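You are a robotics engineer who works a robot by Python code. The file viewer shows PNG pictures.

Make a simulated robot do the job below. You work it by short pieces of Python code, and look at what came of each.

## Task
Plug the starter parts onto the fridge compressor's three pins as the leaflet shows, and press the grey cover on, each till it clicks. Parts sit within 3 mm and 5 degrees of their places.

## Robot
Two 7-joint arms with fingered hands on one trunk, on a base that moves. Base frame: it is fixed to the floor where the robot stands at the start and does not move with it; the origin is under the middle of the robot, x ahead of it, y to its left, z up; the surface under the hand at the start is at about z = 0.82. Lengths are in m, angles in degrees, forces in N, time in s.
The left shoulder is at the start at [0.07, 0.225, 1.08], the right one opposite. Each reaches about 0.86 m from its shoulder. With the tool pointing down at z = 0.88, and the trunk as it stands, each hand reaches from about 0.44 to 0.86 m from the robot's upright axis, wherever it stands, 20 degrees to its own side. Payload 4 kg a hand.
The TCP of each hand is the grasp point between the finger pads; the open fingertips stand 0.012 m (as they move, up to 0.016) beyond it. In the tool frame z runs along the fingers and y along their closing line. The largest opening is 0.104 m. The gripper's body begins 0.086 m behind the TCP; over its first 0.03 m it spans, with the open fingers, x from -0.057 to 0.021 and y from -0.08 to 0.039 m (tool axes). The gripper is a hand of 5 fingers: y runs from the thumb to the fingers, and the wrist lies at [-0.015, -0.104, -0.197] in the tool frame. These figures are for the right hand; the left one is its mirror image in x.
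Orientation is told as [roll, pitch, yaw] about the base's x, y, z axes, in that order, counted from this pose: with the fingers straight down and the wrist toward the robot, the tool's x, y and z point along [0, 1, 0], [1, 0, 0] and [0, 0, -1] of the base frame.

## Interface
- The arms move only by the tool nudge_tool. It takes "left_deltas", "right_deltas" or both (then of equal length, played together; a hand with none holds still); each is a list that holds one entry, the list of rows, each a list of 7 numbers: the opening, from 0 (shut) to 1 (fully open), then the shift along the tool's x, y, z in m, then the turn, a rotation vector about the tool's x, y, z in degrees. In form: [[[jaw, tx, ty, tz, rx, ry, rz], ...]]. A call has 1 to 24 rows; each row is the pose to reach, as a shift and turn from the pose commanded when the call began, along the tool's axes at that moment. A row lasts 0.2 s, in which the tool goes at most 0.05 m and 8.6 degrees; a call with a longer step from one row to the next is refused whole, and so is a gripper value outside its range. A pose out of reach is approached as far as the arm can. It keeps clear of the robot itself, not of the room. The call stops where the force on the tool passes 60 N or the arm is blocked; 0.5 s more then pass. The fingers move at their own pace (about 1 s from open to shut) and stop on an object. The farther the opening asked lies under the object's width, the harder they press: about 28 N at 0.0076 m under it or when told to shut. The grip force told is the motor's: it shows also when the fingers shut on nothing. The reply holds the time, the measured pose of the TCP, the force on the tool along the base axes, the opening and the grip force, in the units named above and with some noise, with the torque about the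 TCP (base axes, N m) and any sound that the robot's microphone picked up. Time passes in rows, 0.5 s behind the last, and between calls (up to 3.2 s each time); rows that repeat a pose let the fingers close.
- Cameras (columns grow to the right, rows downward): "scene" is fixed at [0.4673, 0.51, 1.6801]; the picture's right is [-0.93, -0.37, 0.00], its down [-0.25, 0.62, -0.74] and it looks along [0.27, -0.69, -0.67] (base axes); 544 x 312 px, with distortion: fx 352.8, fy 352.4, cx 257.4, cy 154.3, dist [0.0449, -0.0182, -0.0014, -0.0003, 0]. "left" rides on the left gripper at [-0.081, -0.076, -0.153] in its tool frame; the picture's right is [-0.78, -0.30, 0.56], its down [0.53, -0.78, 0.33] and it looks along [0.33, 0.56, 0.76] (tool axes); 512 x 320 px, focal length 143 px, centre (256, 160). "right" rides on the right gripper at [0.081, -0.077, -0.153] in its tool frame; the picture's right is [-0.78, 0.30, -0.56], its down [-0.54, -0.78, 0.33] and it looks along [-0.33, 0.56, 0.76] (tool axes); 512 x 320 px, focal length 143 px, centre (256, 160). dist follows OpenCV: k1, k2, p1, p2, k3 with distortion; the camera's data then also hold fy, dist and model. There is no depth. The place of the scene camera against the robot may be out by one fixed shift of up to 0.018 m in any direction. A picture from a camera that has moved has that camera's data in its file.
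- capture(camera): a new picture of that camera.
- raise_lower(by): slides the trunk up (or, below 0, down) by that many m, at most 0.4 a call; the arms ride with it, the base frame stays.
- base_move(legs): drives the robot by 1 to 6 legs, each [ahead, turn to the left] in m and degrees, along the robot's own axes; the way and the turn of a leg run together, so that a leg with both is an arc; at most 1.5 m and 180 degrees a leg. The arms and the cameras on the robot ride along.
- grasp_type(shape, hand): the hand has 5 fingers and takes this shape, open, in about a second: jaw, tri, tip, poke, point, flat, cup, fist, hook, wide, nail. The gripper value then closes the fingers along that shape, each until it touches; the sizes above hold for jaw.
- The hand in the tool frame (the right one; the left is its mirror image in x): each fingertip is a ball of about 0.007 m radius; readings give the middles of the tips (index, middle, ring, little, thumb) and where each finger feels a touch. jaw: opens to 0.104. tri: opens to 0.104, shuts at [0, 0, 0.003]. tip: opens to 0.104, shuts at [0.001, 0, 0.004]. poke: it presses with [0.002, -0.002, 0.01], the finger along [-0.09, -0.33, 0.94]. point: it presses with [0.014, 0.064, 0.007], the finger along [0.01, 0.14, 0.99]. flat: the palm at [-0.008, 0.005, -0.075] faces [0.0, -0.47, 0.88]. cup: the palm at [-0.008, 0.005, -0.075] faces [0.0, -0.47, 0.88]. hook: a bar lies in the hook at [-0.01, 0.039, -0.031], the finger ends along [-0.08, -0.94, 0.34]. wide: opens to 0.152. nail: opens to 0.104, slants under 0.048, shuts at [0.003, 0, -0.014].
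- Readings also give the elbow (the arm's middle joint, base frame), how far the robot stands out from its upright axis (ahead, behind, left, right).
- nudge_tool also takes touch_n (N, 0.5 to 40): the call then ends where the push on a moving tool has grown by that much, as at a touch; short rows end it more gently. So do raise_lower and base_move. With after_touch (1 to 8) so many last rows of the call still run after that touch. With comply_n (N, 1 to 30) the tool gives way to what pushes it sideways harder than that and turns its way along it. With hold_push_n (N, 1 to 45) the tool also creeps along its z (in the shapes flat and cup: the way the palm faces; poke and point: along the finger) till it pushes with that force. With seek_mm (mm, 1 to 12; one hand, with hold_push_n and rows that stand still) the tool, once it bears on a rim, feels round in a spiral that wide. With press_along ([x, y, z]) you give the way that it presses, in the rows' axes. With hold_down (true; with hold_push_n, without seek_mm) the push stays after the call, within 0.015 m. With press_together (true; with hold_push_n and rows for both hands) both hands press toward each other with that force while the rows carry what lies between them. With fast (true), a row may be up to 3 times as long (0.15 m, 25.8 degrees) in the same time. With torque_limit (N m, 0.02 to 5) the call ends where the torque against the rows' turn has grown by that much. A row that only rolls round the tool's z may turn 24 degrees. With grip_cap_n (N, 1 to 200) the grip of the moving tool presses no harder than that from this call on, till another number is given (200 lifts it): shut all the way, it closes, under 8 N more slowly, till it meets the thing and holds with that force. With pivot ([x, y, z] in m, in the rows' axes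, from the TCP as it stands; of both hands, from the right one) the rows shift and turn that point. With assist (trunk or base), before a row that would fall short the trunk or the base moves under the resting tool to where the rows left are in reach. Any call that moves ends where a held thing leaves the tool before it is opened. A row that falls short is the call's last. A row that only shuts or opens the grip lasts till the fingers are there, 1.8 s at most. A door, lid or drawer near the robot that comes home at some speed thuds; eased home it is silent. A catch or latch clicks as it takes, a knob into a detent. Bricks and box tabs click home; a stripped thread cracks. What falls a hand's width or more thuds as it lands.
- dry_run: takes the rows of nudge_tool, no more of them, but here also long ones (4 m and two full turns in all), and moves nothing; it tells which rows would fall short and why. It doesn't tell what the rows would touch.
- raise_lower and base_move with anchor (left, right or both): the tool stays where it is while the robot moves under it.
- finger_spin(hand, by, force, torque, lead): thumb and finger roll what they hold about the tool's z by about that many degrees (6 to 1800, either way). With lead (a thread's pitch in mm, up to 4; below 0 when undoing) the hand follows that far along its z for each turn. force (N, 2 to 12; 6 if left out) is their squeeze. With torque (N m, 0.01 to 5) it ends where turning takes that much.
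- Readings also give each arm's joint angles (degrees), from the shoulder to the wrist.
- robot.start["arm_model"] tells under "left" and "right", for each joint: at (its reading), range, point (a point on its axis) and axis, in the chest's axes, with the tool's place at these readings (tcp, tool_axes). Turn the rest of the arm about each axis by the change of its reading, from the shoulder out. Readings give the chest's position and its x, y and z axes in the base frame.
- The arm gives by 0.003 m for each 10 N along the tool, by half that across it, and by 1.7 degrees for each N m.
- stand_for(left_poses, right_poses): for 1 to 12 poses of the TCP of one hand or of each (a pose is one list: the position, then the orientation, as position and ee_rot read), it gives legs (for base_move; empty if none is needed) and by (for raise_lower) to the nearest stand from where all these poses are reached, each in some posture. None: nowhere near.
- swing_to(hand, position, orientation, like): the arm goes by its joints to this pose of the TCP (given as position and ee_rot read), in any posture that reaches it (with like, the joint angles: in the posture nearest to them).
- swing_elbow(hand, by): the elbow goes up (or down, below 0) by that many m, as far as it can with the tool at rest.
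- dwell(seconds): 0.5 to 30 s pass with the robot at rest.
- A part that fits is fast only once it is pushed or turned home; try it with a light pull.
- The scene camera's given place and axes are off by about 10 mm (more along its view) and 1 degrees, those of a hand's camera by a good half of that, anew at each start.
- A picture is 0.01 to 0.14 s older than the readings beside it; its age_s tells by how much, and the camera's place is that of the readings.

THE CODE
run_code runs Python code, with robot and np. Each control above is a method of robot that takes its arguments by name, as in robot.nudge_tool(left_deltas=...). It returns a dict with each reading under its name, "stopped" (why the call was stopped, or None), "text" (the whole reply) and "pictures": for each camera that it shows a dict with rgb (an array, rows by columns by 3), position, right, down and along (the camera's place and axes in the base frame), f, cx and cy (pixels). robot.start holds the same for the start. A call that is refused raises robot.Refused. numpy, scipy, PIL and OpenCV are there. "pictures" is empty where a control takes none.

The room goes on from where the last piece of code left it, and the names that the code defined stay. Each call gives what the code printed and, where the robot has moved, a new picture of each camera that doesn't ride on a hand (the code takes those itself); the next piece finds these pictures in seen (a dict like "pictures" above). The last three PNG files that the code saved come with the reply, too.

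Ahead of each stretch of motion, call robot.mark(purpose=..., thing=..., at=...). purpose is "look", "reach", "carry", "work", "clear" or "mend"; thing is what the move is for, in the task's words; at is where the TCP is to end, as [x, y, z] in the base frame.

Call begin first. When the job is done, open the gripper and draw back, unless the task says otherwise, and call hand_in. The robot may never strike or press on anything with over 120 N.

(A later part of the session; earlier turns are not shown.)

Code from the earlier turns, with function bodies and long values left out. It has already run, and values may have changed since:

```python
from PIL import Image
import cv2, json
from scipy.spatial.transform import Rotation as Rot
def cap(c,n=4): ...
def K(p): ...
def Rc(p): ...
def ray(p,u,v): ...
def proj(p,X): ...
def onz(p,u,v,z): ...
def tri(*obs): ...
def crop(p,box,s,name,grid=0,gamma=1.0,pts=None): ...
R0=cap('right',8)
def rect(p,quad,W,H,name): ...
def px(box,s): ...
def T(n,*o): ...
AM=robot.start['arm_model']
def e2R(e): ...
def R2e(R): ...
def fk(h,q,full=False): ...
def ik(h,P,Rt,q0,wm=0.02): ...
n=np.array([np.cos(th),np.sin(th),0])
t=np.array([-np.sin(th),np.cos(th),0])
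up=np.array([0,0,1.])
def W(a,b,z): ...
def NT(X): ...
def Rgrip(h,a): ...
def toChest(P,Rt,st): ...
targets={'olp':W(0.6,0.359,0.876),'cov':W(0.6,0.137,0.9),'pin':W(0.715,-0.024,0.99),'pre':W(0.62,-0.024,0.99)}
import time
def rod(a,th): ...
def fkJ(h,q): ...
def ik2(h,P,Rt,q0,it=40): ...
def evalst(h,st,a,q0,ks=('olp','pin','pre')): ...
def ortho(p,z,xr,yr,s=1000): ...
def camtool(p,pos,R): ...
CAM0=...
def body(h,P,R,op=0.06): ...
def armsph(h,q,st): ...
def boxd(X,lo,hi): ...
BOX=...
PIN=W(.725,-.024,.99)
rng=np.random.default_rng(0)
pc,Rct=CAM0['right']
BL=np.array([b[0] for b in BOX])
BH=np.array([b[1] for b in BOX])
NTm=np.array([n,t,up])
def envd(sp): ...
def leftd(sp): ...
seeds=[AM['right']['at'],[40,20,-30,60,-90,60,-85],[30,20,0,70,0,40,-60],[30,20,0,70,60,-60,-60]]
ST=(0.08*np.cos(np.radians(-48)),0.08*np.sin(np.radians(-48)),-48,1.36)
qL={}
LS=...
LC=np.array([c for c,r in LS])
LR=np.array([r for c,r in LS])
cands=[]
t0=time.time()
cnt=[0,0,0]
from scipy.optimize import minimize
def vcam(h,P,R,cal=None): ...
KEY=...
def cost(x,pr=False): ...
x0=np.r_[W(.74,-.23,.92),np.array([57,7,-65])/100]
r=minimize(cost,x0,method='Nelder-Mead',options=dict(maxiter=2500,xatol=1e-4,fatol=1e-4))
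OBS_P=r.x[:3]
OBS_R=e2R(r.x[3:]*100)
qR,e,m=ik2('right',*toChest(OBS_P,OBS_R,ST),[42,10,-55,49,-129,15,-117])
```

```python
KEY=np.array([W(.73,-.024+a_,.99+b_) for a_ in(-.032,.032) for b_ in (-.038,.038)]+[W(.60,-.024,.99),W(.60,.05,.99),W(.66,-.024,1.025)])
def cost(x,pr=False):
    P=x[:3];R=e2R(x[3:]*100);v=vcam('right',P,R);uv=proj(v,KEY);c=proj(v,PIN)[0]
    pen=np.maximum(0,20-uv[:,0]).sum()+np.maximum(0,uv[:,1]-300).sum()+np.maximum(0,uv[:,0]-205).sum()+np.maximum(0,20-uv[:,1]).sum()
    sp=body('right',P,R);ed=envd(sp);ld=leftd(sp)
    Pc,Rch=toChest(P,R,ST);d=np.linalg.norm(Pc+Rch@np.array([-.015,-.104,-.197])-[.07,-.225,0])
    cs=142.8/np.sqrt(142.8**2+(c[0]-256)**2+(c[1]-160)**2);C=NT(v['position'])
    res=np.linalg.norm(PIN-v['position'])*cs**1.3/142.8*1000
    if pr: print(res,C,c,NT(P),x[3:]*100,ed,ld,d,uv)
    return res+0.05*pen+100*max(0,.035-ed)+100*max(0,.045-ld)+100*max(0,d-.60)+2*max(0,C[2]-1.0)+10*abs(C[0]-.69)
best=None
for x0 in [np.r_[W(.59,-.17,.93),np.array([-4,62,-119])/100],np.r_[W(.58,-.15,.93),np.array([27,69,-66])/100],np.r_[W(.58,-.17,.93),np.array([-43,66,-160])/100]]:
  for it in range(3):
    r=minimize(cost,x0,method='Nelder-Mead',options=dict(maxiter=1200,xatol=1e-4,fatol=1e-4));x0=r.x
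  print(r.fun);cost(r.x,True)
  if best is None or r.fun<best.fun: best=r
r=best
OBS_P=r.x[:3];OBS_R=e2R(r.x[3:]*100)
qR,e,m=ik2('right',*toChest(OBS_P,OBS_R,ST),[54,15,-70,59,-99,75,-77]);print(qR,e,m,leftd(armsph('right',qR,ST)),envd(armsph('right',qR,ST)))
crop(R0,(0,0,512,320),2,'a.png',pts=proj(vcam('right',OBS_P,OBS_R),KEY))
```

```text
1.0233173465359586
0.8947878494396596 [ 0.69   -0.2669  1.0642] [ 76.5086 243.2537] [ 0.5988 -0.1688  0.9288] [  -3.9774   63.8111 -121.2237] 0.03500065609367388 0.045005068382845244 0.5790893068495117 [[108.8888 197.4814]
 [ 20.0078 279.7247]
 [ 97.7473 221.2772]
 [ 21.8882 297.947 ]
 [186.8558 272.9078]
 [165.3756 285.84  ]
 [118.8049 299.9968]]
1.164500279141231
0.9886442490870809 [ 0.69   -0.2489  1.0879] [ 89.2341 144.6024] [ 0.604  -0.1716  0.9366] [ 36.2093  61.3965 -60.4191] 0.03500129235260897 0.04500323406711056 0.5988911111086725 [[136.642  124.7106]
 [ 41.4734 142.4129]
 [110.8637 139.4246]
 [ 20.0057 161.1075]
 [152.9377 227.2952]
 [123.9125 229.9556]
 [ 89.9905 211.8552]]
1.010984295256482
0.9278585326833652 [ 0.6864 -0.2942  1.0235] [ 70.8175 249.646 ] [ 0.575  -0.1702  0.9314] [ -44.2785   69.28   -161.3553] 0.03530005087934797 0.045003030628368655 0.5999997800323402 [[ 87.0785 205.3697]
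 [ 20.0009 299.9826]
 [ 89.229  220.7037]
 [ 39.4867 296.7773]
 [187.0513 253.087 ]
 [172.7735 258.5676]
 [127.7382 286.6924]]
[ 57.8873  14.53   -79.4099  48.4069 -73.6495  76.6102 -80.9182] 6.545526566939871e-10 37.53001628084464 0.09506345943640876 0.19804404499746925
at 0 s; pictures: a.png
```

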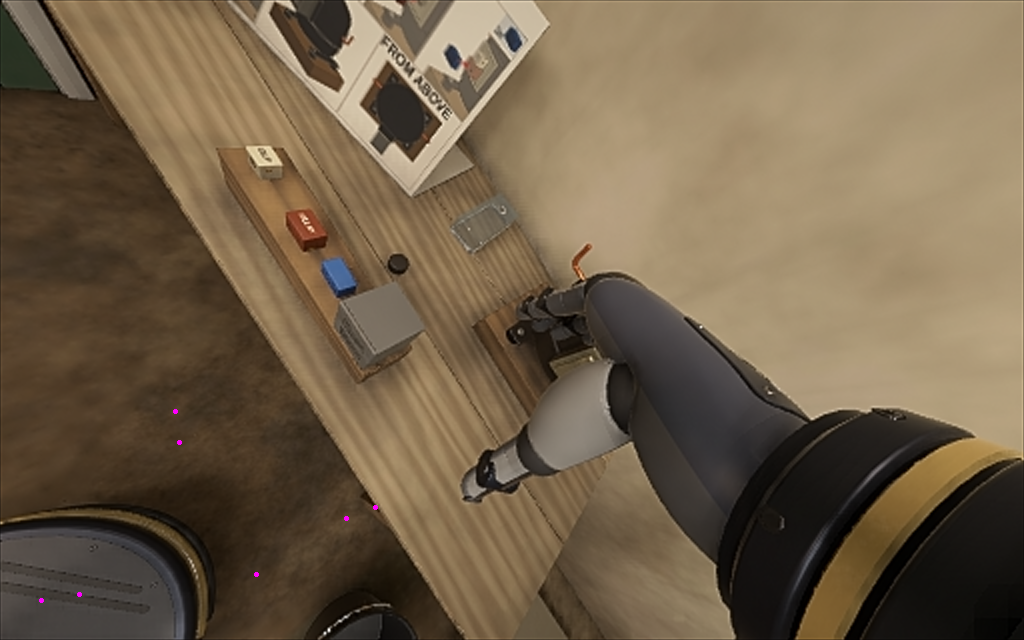

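```python
q=np.array(AM['left']['at']);PL=np.array(robot.start['left_position'])
path=[(0,0,0,1.08+d) for d in np.linspace(0,.28,6)]+[(0,0,a_,1.36) for a_ in np.linspace(-8,-48,6)]+[ST]
for st in path:
    q,e,m=ik2('left',*toChest(PL,e2R([0,0,0]),st),q,8);print(np.round(st,2),np.round(q),round(m))
q=np.array(AM['right']['at']);PL=np.array(robot.start['right_position'])
for st in path[:6]:
    q,e,m=ik2('right',*toChest(PL,e2R([0,0,0]),st),q,8);print(np.round(st,2),np.round(q),round(m))
print(R2e(Rgrip('left',40)))
print(robot.stand_for(left_poses=[list(targets[k])+list(R2e(Rgrip('left',40))) for k in targets]))
```

```text
[0.   0.   0.   1.08] [  94.   34.  -52.   89.   62. -106.   42.] 9
[0.   0.   0.   1.14] [ 92.  40. -61.  96.  64. -97.  47.] 18
[0.   0.   0.   1.19] [ 89.  44. -67. 100.  63. -90.  51.] 25
[0.   0.   0.   1.25] [ 85.  46. -72. 103.  59. -83.  55.] 32
[0.  0.  0.  1.3] [ 80.  47. -76. 104.  54. -78.  57.] 37
[0.   0.   0.   1.36] [ 75.  47. -79. 104.  49. -72.  60.] 40
[ 0.    0.   -8.    1.36] [ 74.  60. -79. 111.  49. -72.  63.] 33
[  0.     0.   -16.     1.36] [ 72.  73. -78. 117.  49. -70.  66.] 27
[  0.     0.   -24.     1.36] [ 69.  87. -78. 123.  50. -66.  69.] 21
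[  0.     0.   -32.     1.36] [ 66. 102. -79. 127.  50. -61.  71.] 17
[  0.     0.   -40.     1.36] [ 64. 116. -83. 129.  50. -53.  73.] 15
[  0.     0.   -48.     1.36] [ 63. 130. -89. 131.  50. -45.  73.] 13
[  0.05  -0.06 -48.     1.36] [ 60. 144. -96. 134.  49. -32.  69.] 3
[0.   0.   0.   1.08] [  88.   56.  -56.  107. -110.   96. -136.] 19
[0.   0.   0.   1.14] [  85.   60.  -62.  112. -112.   88. -133.] 27
[0.   0.   0.   1.19] [  80.   63.  -67.  114. -117.   80. -130.] 30
[0.   0.   0.   1.25] [  75.   64.  -72.  115. -123.   73. -127.] 29
[0.  0.  0.  1.3] [  71.   64.  -77.  114. -129.   67. -124.] 30
[0.   0.   0.   1.36] [  66.   62.  -81.  112. -136.   61. -121.] 28
[-50.    0.   59.5]
{'stopped': None, 'text': 'legs: [[0.0, -45.0], [0.1061, 0.0], [0.0, 15.0]]\nby: 0.0', 'legs': [[0.0, -45.0], [0.1061, 0.0], [0.0, 15.0]], 'by': 0.0, 'pictures': {}}
at 0 s; pictures: scene
```

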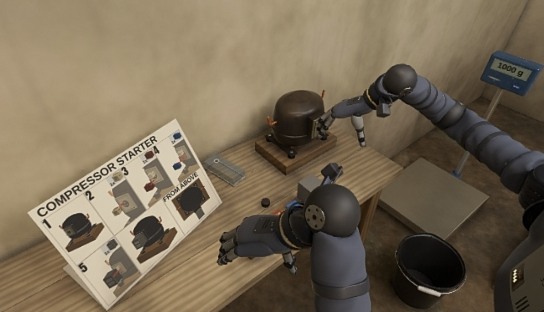

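```python
def show(r,keys=None):
    for l in r['text'].split('\n'):
        if keys is None or any(k in l for k in keys): print(l)
    print('stopped:',r['stopped'])
robot.mark(purpose='reach',thing='starter parts (stand at the compressor)',at=[0.60,-0.38,1.39])
r=robot.raise_lower(by=0.28,anchor='right');show(r,['clock','position','joint','chest p'])
r=robot.base_move(legs=[[0,-48],[0.08,0]]);show(r)
S1=cap('scene',6);L1=cap('left',4);R1=cap('right',4);r1=r
crop(S1,(180,60,420,280),6,'a.png',grid=10,gamma=0.8)
crop(L1,(0,0,512,320),3,'b.png');crop(R1,(0,0,512,320),3,'c.png')
```

```text
clock: 4.9
left_position: [0.5972, 0.1923, 1.3953]
left_joint angles: [86.8, 28.0, -38.9, 89.4, 51.2, -113.4, 36.8]
right_position: [0.5457, -0.2726, 1.0513]
right_joint angles: [49.3, 59.6, -59.6, 111.8, -138.5, 67.0, -128.0]
chest position: [0.0006, -0.0008, 1.3588]
stopped: None
clock: 8.8
left_position: [0.6008, -0.3867, 1.3894]
left_ee_rot: [-0.1, 0.6, -48.4]
left_wrist_force: [0.6, -1.4, 0.1]
left_torque: [0.05, 0.07, -0.04]
left_opening: 0.1034
left_grasp_force: 0.0
left_shape: jaw
left_fingertips: [[-0.0066, 0.0578, 0.0031], [0.0112, 0.0592, 0.0044], [0.0285, 0.0603, 0.0005], [0.0434, 0.0571, -0.0189], [0.0001, -0.0589, 0.002]]
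left_joint angles: [86.8, 27.9, -39.0, 89.1, 51.2, -113.4, 36.7]
left_elbow: [0.5719, -0.09, 1.3594]
right_position: [0.215, -0.6555, 1.0491]
right_ee_rot: [0.0, 0.5, -48.4]
right_wrist_force: [-0.1, -0.2, 0.1]
right_torque: [0.06, 0.06, 0.01]
right_opening: 0.1038
right_grasp_force: 0.1
right_shape: jaw
right_fingertips: [[0.0061, 0.0583, 0.0026], [-0.0108, 0.0589, 0.0043], [-0.0286, 0.0594, -0.0003], [-0.0432, 0.0566, -0.0192], [0.0003, -0.0592, 0.0028]]
right_joint angles: [49.3, 59.6, -59.6, 111.7, -138.3, 66.9, -128.1]
right_elbow: [-0.1805, -0.5523, 1.2474]
trunk travel left (down, up): [-0.854, 0.086]
robot x, y, heading: [0.0577, -0.0567, -48.6]
stands out: [0.684, 0.27, 0.448, 0.578]
chest position: [0.059, -0.0675, 1.3581]
chest axes: [[0.664, -0.7477, -0.0072], [0.7478, 0.664, 0.0], [0.0047, -0.0054, 1.0]]
stopped: None
at 9 s; pictures: scene, a.png, b.png, c.png
```

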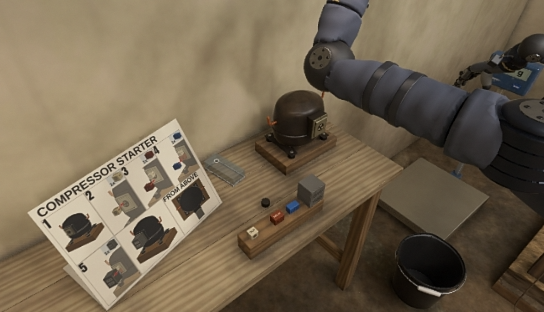

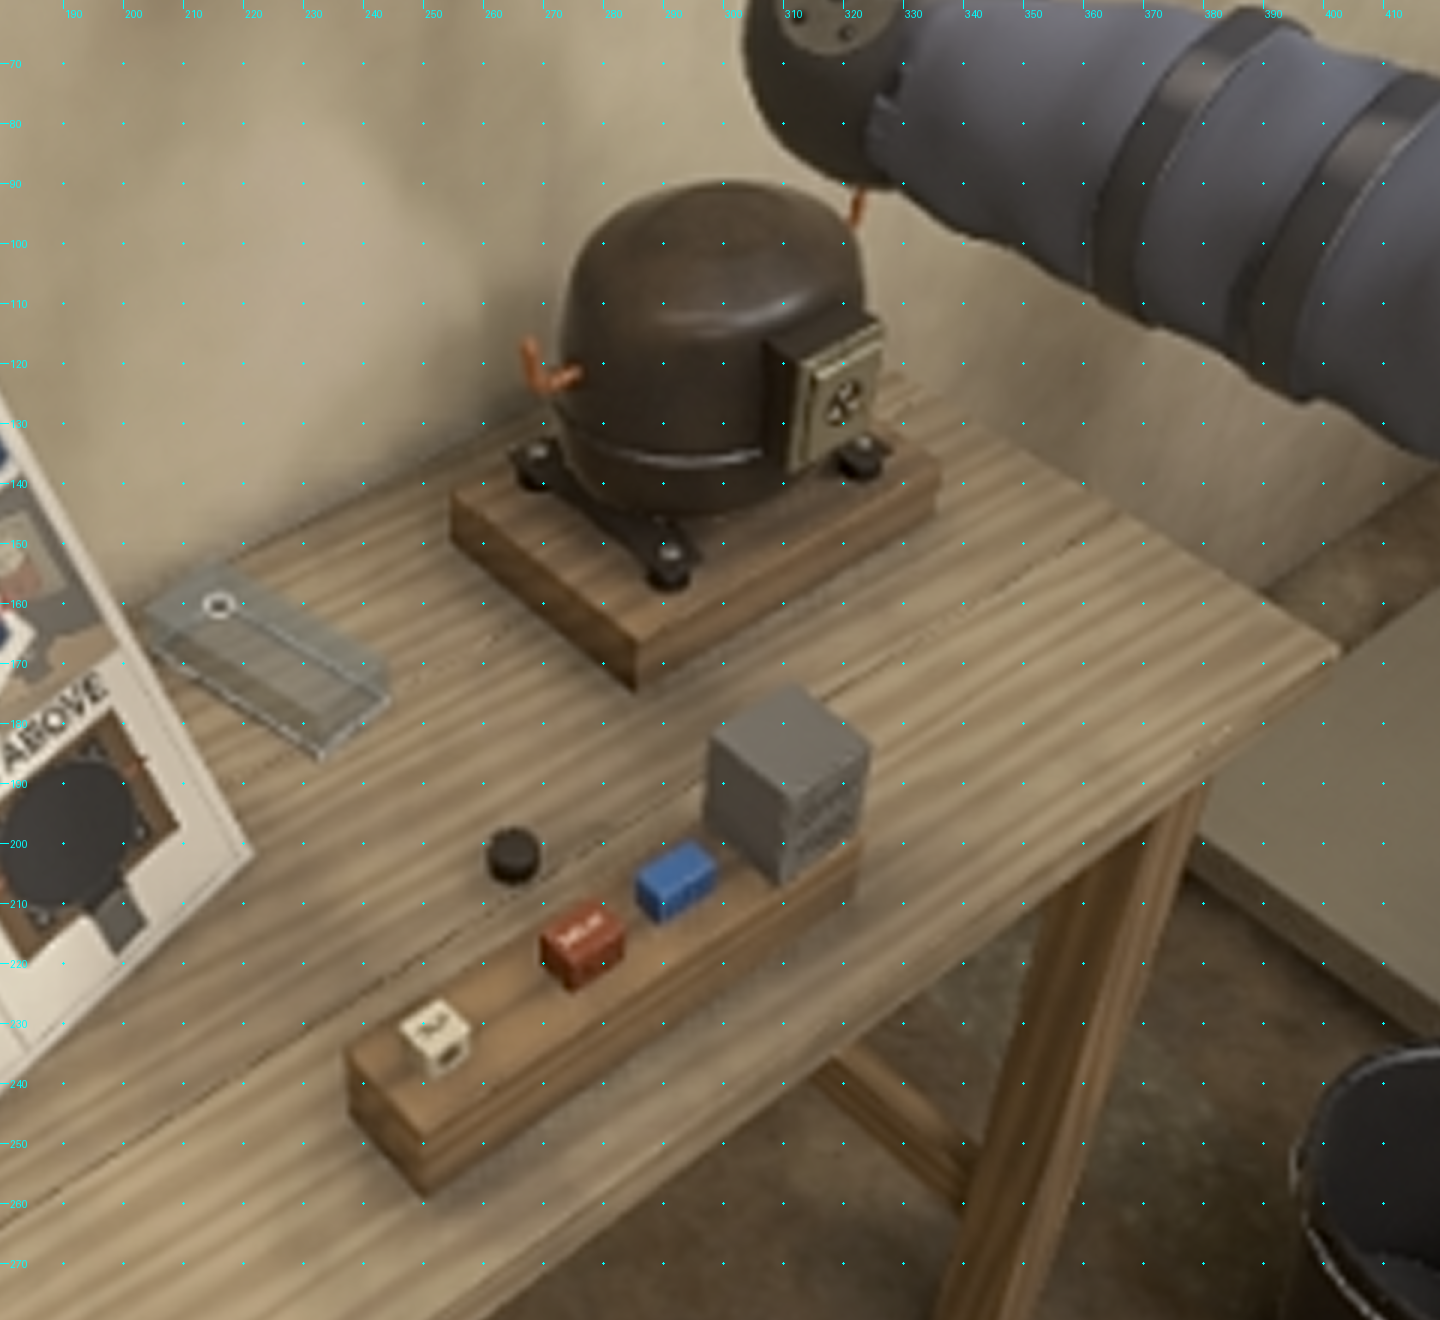

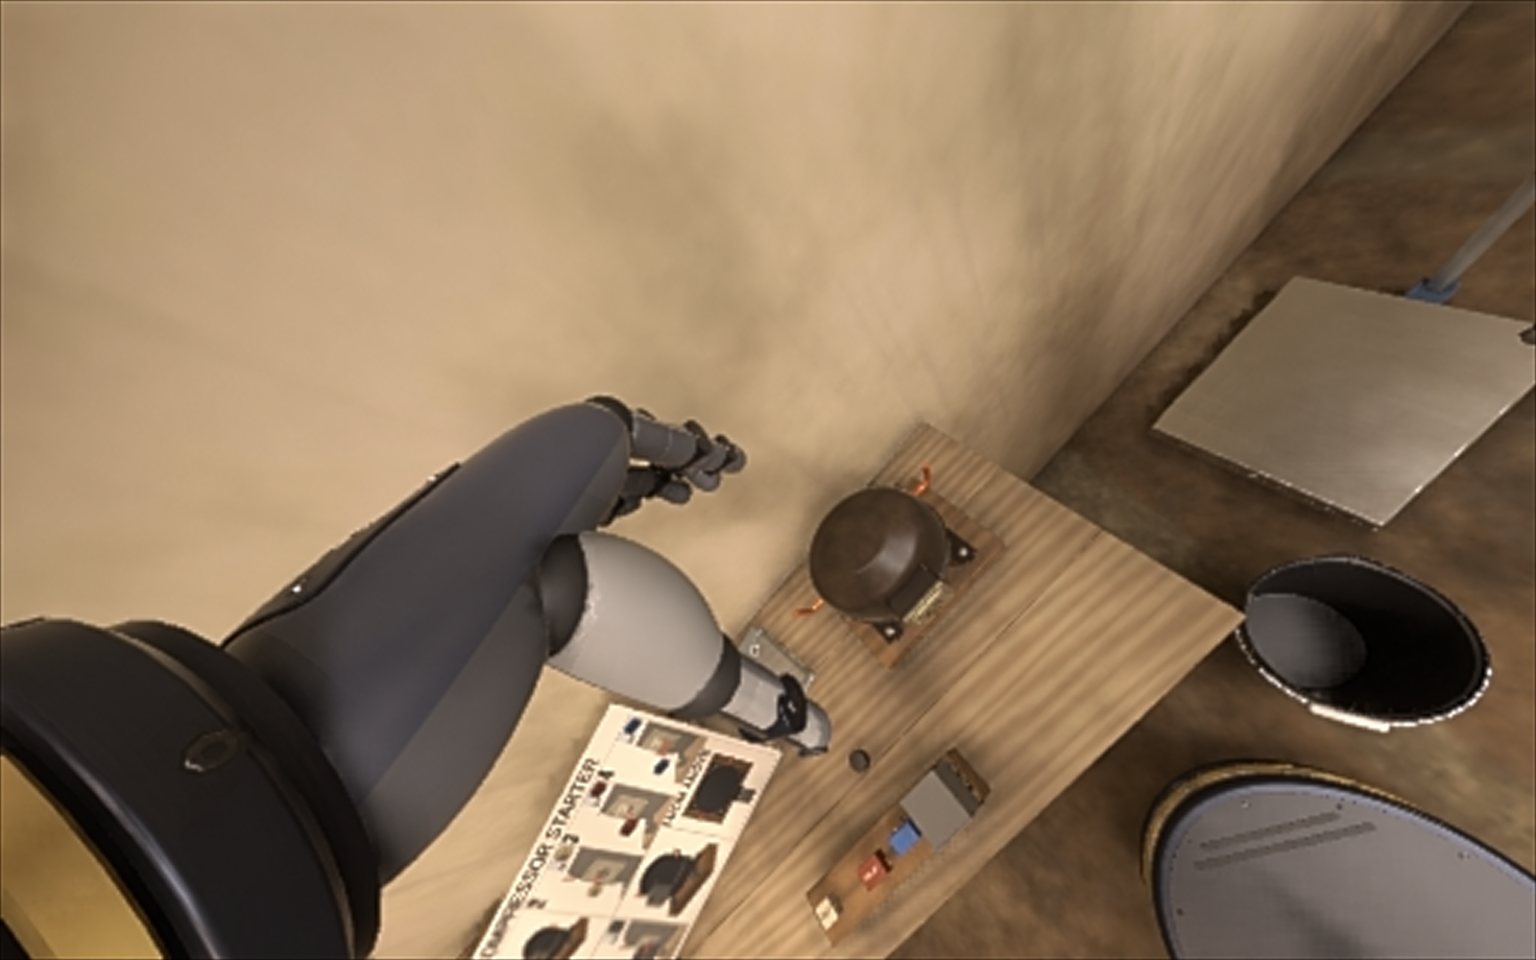

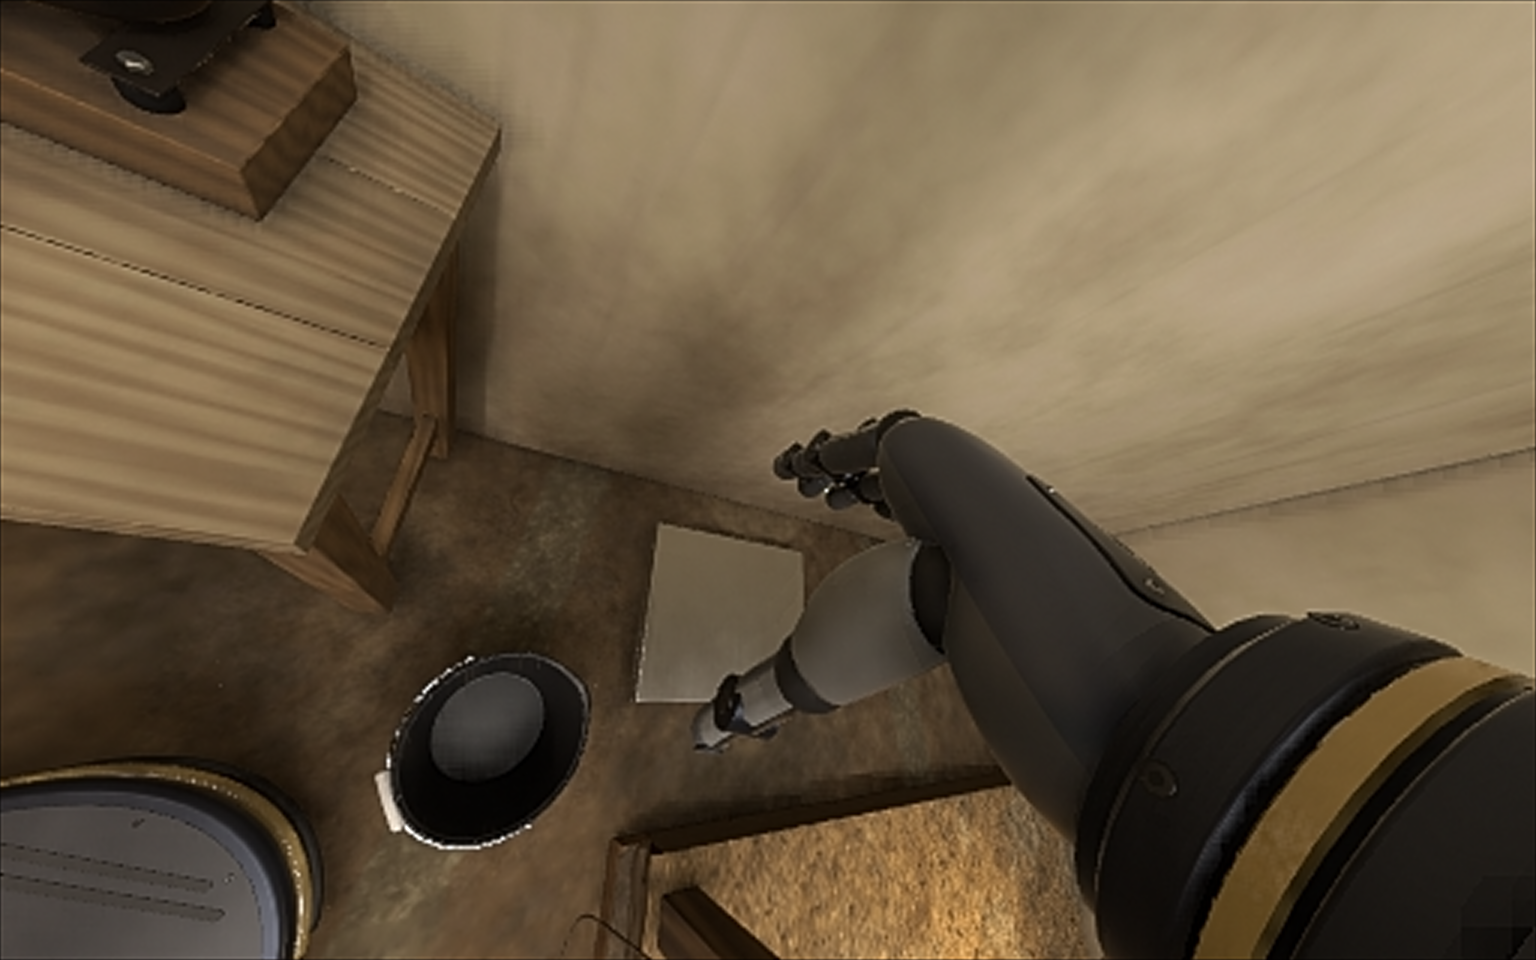

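```python
from scipy.spatial.transform import Slerp
from scipy.interpolate import CubicSpline, PchipInterpolator
def pose(r,h): return np.array(r[h+'_position']),e2R(r[h+'_ee_rot'])
def state(nn=4):
    rs=[robot.capture(camera='scene') for _ in range(nn)]
    return rs[-1]
def mkpath(P0,Ra,way,Rb,N,rot=(0,1),ease=True):
    pts=np.array([P0]+list(way));s=np.r_[0,np.cumsum(np.linalg.norm(np.diff(pts,axis=0),axis=1))]+np.arange(len(pts))*1e-6;s/=s[-1]
    f=PchipInterpolator(s,pts) if len(pts)>2 else (lambda u: pts[0]+(pts[1]-pts[0])*u)
    rv=Rot.from_matrix(Rb@Ra.T).as_rotvec();out=[]
    for i in range(1,N+1):
        u=i/N
        if ease: u=0.45*u+0.55*(3*u*u-2*u**3)
        w=np.clip((u-rot[0])/(rot[1]-rot[0]),0,1)
        out.append((np.array(f(u)),Rot.from_rotvec(rv*w).as_matrix()@Ra))
    return out
def torows(P0,Ra,path,jaw):
    jaw=np.broadcast_to(jaw,(len(path),))
    return [[[float(j)]+[float(x) for x in Ra.T@(P-P0)]+[float(x) for x in Rot.from_matrix(Ra.T@R).as_rotvec(degrees=True)] for j,(P,R) in zip(jaw,path)]]
robot.mark(purpose='reach',thing='cream overload protector (OLP)',at=list(W(.535,.359,.935)))
r=robot.grasp_type(shape='tip',hand='left');show(r,['left'])
PL,RL=pose(r,'left');PR,RR=pose(r,'right')
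RG=Rgrip('left',40)
pl=mkpath(PL,RL,[W(.58,.22,1.15),W(.535,.359,.935)],RG,24,rot=(0,0.95))
pr=mkpath(PR,RR,[W(.56,-.30,1.0),OBS_P],OBS_R,24,rot=(0,0.95))
print([round(envd(body('right',P,R)),3) for P,R in pr])
print([round(envd(body('left',P,R)),3) for P,R in pl])
rl=torows(PL,RL,pl,np.linspace(1,.55,24));rr=torows(PR,RR,pr,np.linspace(1,.3,24))
print(robot.dry_run(left_deltas=rl,right_deltas=rr)['text'])
```

```text
left_position: [0.5931, -0.3777, 1.3945]
left_ee_rot: [0.0, -0.1, -48.4]
left_wrist_force: [0.1, 0.5, 0.1]
left_torque: [0.0, 0.01, -0.01]
left_opening: 0.0978
left_grasp_force: 0.1
left_shape: tip
left_fingertips: [[0.0005, 0.0583, 0.0019], [0.0092, -0.0026, -0.0447], [0.0263, -0.0073, -0.0517], [0.0367, -0.0091, -0.0556], [0.0001, -0.0589, 0.002]]
left_joint angles: [86.7, 27.9, -39.0, 89.2, 51.1, -113.3, 36.7]
left_elbow: [0.5719, -0.09, 1.3594]
trunk travel left (down, up): [-0.854, 0.086]
stopped: None
[np.float64(0.275), np.float64(0.269), np.float64(0.262), np.float64(0.254), np.float64(0.247), np.float64(0.239), np.float64(0.228), np.float64(0.213), np.float64(0.198), np.float64(0.182), np.float64(0.165), np.float64(0.149), np.float64(0.133), np.float64(0.117), np.float64(0.102), np.float64(0.089), np.float64(0.078), np.float64(0.069), np.float64(0.062), np.float64(0.055), np.float64(0.049), np.float64(0.043), np.float64(0.039), np.float64(0.035)]
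[np.float64(0.135), np.float64(0.144), np.float64(0.155), np.float64(0.167), np.float64(0.181), np.float64(0.193), np.float64(0.203), np.float64(0.192), np.float64(0.185), np.float64(0.184), np.float64(0.188), np.float64(0.198), np.float64(0.213), np.float64(0.22), np.float64(0.228), np.float64(0.237), np.float64(0.215), np.float64(0.187), np.float64(0.161), np.float64(0.137), np.float64(0.116), np.float64(0.097), np.float64(0.083), np.float64(0.072)]
left hand would fall short: row 11, 12, 13, 14, 15, 16, 17, 18, 19, 20, 21, 22, 23, 24 (row 11: joint 4 at its end (1 is at the shoulder); short by 0.022 m and 4.0 degrees; another posture of the arm reaches the last pose; with assist the robot looks for a place from which the rows are in reach)
left fingertips at the last pose, as now bent (base frame): [[0.674, 0.087, 0.935], [0.605, 0.056, 0.959], [0.589, 0.062, 0.952], [0.579, 0.065, 0.947], [0.614, -0.014, 0.934]]
right fingertips at the last pose, as now bent (base frame): [[0.397, -0.447, 0.874], [0.383, -0.438, 0.877], [0.367, -0.433, 0.883], [0.347, -0.443, 0.893], [0.431, -0.432, 0.985]]
at 11 s; pictures: scene
```

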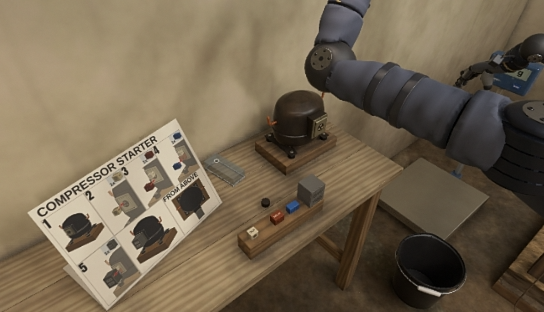

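```python
for way,rot in [([W(.64,.12,1.13)],(0.0,1)),([W(.66,.10,1.16),W(.60,.27,1.02)],(0.05,1)),([W(.62,.06,1.14),W(.58,.24,1.0)],(0.0,1)),([W(.68,.18,1.15)],(0.0,1))]:
    pl=mkpath(PL,RL,way+[W(.535,.359,.935)],RG,24,rot=rot)
    rl=torows(PL,RL,pl,np.linspace(1,.55,24))
    print(min(round(envd(body('left',P,R)),3) for P,R in pl),robot.dry_run(left_deltas=rl,right_deltas=rr)['text'].split('\n')[0])
    q=np.array(r['left_joint angles']);o=[]
    for P,R in pl:
        q,e,m=ik2('left',*toChest(P,R,ST),q,7);o.append(round(m))
    print(o,np.round(q))
```

```text
0.072 every row is in reach
[8, 13, 17, 20, 23, 25, 22, 18, 14, 11, 9, 8, 7, 8, 9, 10, 4, -6, -25, -32, -11, 9, 16, 21] [-40.  28.   8. 119. -34. -66. 151.]
0.072 every row is in reach
[8, 14, 18, 21, 24, 27, 24, 20, 16, 13, 11, 10, 9, 9, 10, 11, 5, -9, -36, -56, -60, -14, 11, 18] [-40.  31.   6. 119. -33. -68. 154.]
0.072 every row is in reach
[8, 13, 17, 20, 22, 23, 19, 15, 11, 9, 7, 6, 6, 7, 8, 10, 4, -5, -21, -25, -3, 10, 16, 21] [-40.  27.   8. 119. -34. -66. 151.]
0.072 every row is in reach
[8, 13, 18, 21, 25, 27, 28, 24, 21, 18, 16, 14, 13, 12, 12, 13, 5, -10, -39, -60, -68, -30, 10, 17] [-40.  32.   6. 119. -33. -69. 155.]
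at 15 s; pictures: scene
```

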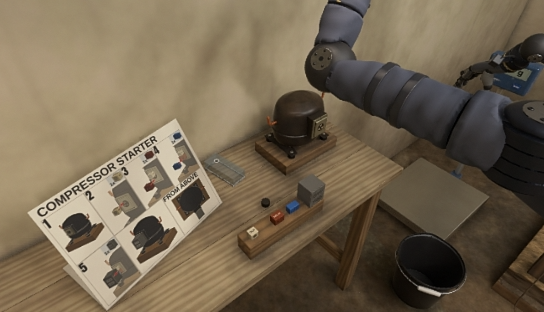

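```python
def snap(c,nn=6):
    rs=[robot.capture(camera=c) for _ in range(nn)]
    ps=[x['pictures'][c] for x in rs]
    p=dict(ps[-1]); p['rgb']=np.mean([q['rgb'].astype(float) for q in ps],0)
    for k in ['position','right','down','along']: p[k]=np.mean([q[k] for q in ps],0)
    p['cam']=c;p['spread']=np.std([q['position'] for q in ps],0)
    if c+'_position' in rs[-1]:
        p['P']=np.mean([x[c+'_position'] for x in rs],0);p['R']=Rot.from_matrix([e2R(x[c+'_ee_rot']) for x in rs]).mean().as_matrix()
        p['tips']=np.mean([x[c+'_fingertips'] for x in rs],0)
    p['keys']=list(rs[-1].keys())
    return p
pl=mkpath(PL,RL,[W(.64,.12,1.13),W(.535,.359,.935)],RG,24)
r=robot.nudge_tool(left_deltas=torows(PL,RL,pl,np.linspace(1,.55,24)),right_deltas=rr);show(r);r2=r
print(r['pictures'].keys())
L2=snap('left');R2=snap('right');print(L2['keys'],L2['spread'],R2['spread'])
crop(L2,(0,0,512,320),3,'b.png');crop(R2,(0,0,512,320),3,'c.png')
```

```text
clock: 22.6
left_position: [0.643, 0.0382, 0.934]
left_ee_rot: [-50.1, -0.2, 59.5]
left_wrist_force: [-0.8, -0.7, -0.3]
left_torque: [0.0, 0.0, 0.02]
left_opening: 0.0567
left_grasp_force: 0.2
left_shape: tip
left_fingertips: [[0.0012, 0.0345, 0.0042], [0.0093, -0.0036, -0.0475], [0.025, -0.0062, -0.0548], [0.0368, -0.0085, -0.0623], [0.0, -0.0358, 0.004]]
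left_joint angles: [-41.1, 50.3, -5.5, 119.3, -27.4, -78.9, 172.8]
left_elbow: [0.3743, 0.2946, 1.1839]
right_position: [0.41, -0.4393, 0.9293]
right_ee_rot: [-44.9, 69.0, -161.6]
right_wrist_force: [-0.4, 0.3, -0.5]
right_torque: [0.01, 0.03, 0.02]
right_opening: 0.0322
right_grasp_force: 0.1
right_shape: jaw
right_fingertips: [[0.0058, 0.0218, 0.0042], [-0.0107, 0.0229, 0.0047], [-0.0273, 0.0227, 0.0002], [-0.0432, 0.0253, -0.0115], [-0.0002, -0.0238, 0.0032]]
right_joint angles: [47.4, 7.8, -48.2, 46.4, -102.6, 90.2, -81.3]
right_elbow: [0.074, -0.4678, 1.1439]
left joints allow a turn about the tool's z of: [240.0, -130.0]
right joints allow a turn about the tool's z of: [20.0, -80.0]
trunk travel left (down, up): [-0.854, 0.086]
robot x, y, heading: [0.0575, -0.0564, -48.6]
stands out: [0.655, 0.27, 0.558, 0.335]
chest position: [0.0517, -0.0606, 1.3595]
chest axes: [[0.664, -0.7478, -0.0001], [0.7478, 0.664, -0.0001], [0.0001, 0.0, 1.0]]
stopped: None
dict_keys([])
['stopped', 'text', 'taken', 'pictures'] [0. 0. 0.] [0. 0. 0.]
at 23 s; pictures: scene, b.png, c.png
```

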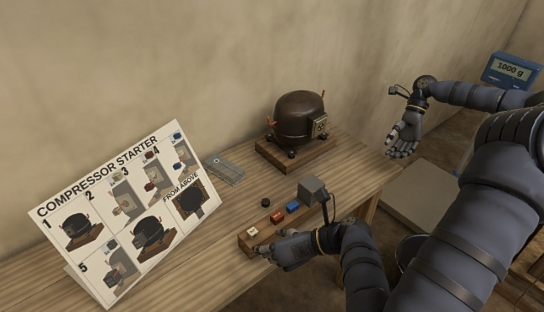

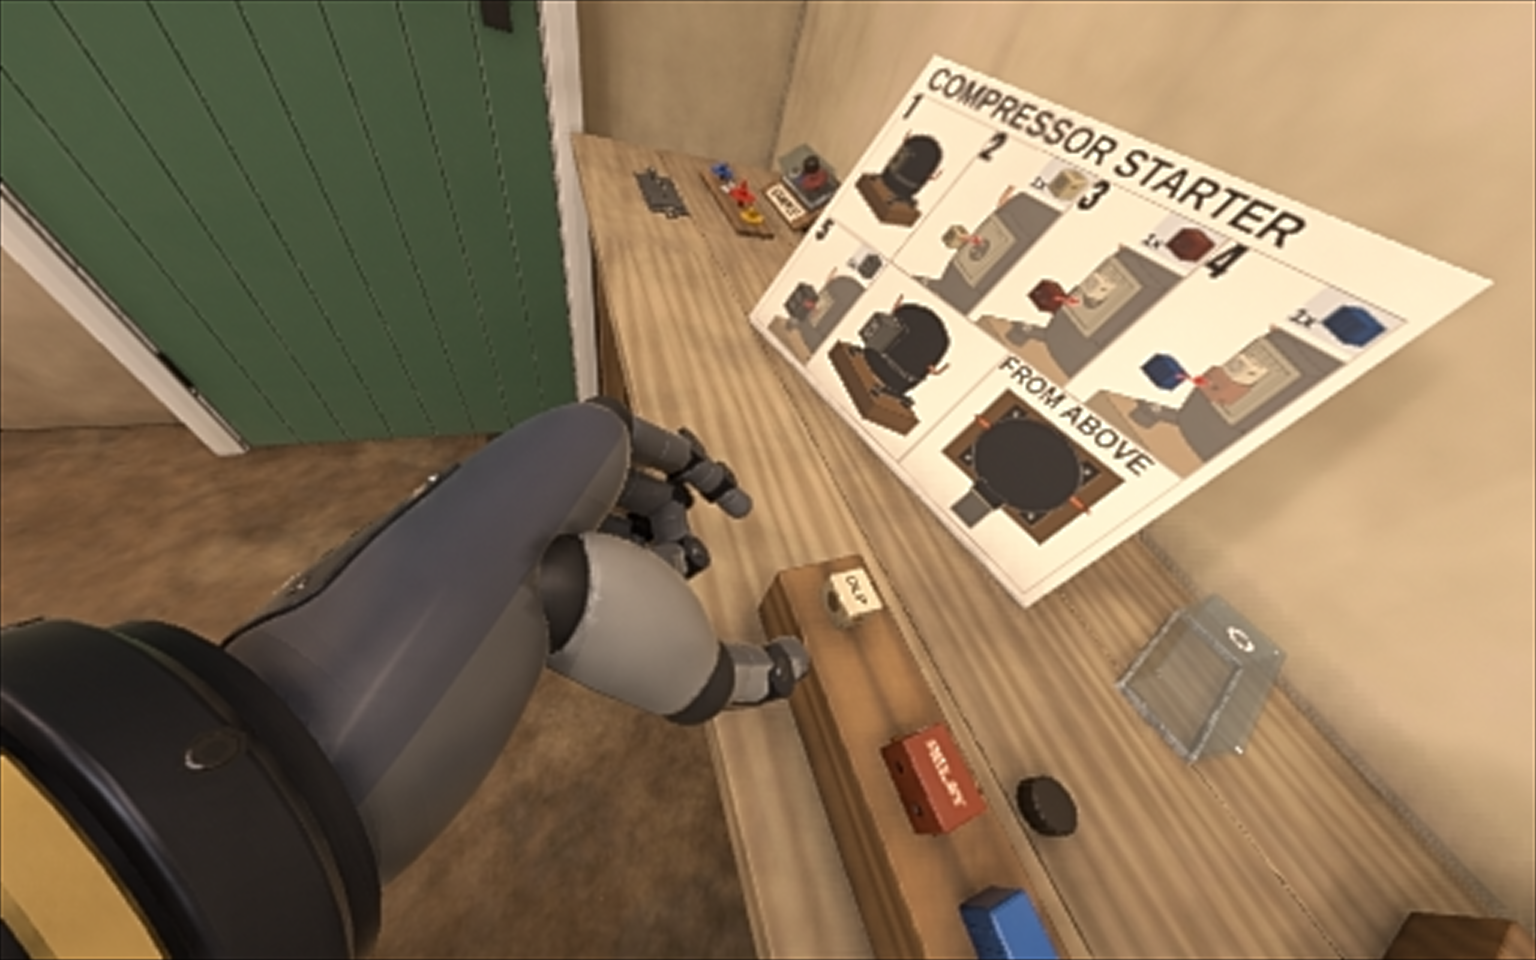

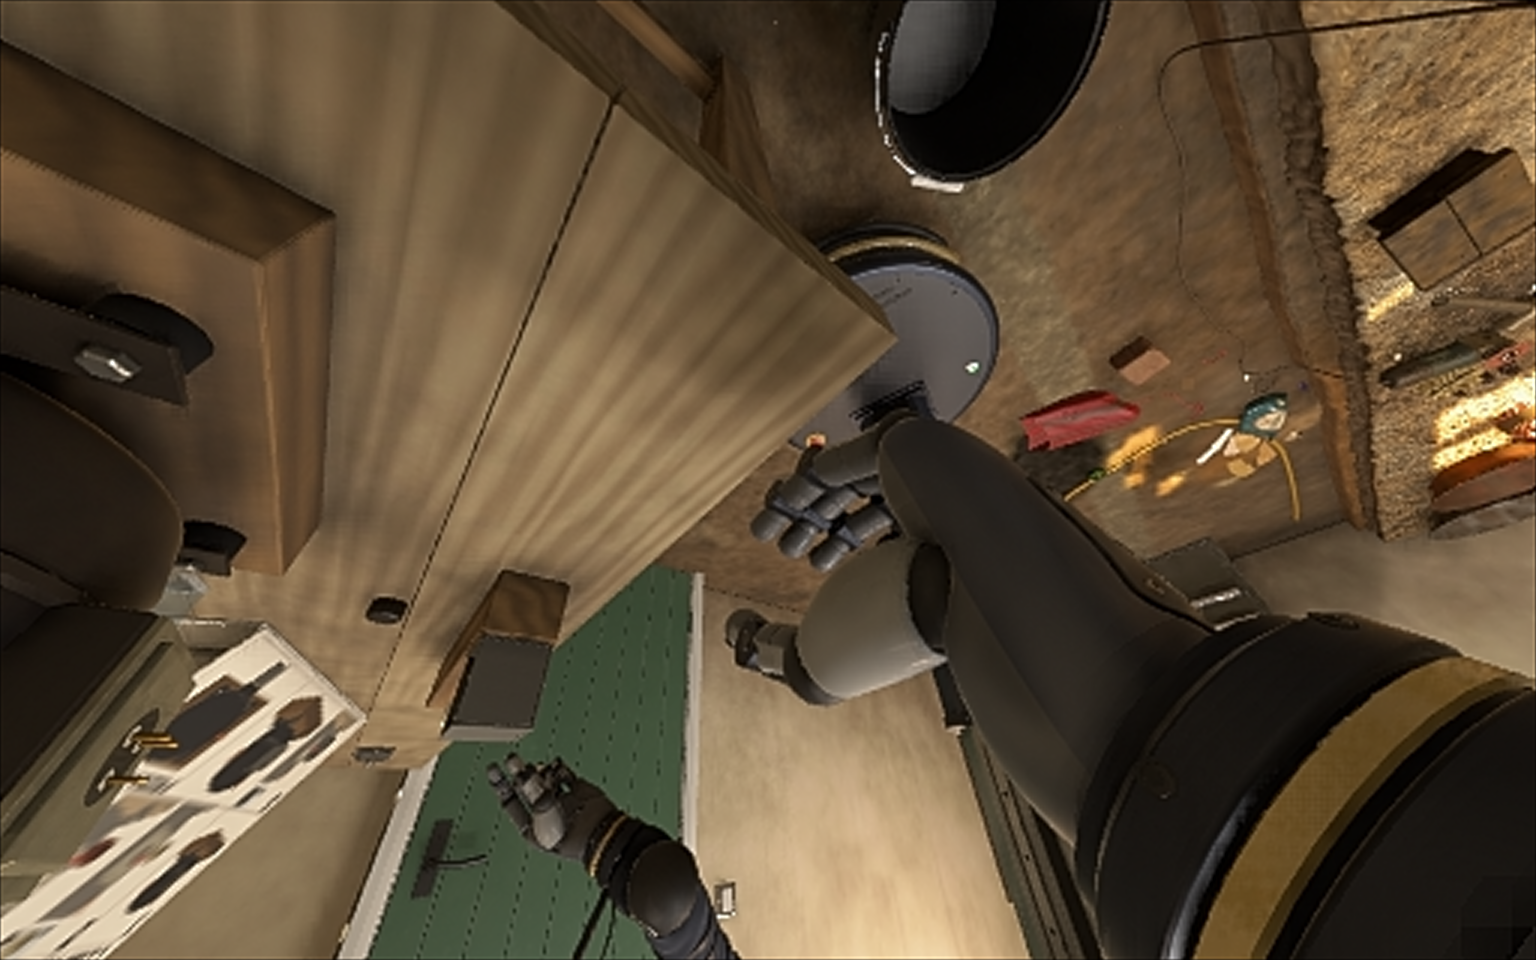

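```python
from PIL import ImageDraw
def vview(p,X,size=0.1,N=900,name=None,gamma=0.8,gain=1.0,upv=None,lines=None,pts=None,asp=1.0):
    o=np.array(p['position']);d=X-o;D=np.linalg.norm(d);d=d/D
    u_=up if upv is None else upv
    rt=np.cross(d,u_);rt/=np.linalg.norm(rt);dn=np.cross(d,rt)
    Wd=int(N*asp);f=N*D/size
    v=dict(position=o,right=rt,down=dn,along=d,f=f,cx=Wd/2,cy=N/2)
    xs,ys=np.meshgrid((np.arange(Wd)-Wd/2)/f,(np.arange(N)-N/2)/f)
    Pw=d+xs[...,None]*rt+ys[...,None]*dn;c=Pw@Rc(p).T;x=c[...,0]/c[...,2];y=c[...,1]/c[...,2]
    if 'dist' in p:
        k1,k2,p1,p2,k3=p['dist'];r2_=x*x+y*y;g=1+k1*r2_+k2*r2_**2
        x,y=x*g+2*p1*x*y+p2*(r2_+2*x*x),y*g+p1*(r2_+2*y*y)+2*p2*x*y
    a_=255*np.clip(p['rgb']*gain/255,0,1).astype(np.float32)**gamma
    b_=cv2.remap(a_,(x*p['f']+p['cx']).astype(np.float32),(y*p.get('fy',p['f'])+p['cy']).astype(np.float32),cv2.INTER_CUBIC)
    im=Image.fromarray(np.clip(b_,0,255).astype(np.uint8));dr=ImageDraw.Draw(im)
    for L in (lines or []):
        dr.line([tuple(q) for q in proj(v,L)],fill=(0,255,0),width=1)
    if pts is not None:
        for q in proj(v,pts): dr.ellipse([q[0]-2,q[1]-2,q[0]+2,q[1]+2],fill=(255,0,255))
    if name: im.save(name)
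    v['im']=im;v['src']=p
    v['back']=lambda U,V: tuple(proj(p,o+ray(v,U,V)[1])[0])
    return v
rect(L2,[[934.5/3-.33,55/3-.33],[1494/3-.33,283/3-.33],[1026/3-.33,608/3-.33],[749/3-.33,318/3-.33]],1800,1260,'a.png')
vR=vview(R2,W(.725,-.024,.985),0.11,1000,'b.png',gamma=0.65)
crop(L2,(245,170,365,320),8,'c.png',grid=10)
print(robot.capture(camera='left')['text'])
```

```text
taken
at 23 s; pictures: a.png, b.png, c.png
```

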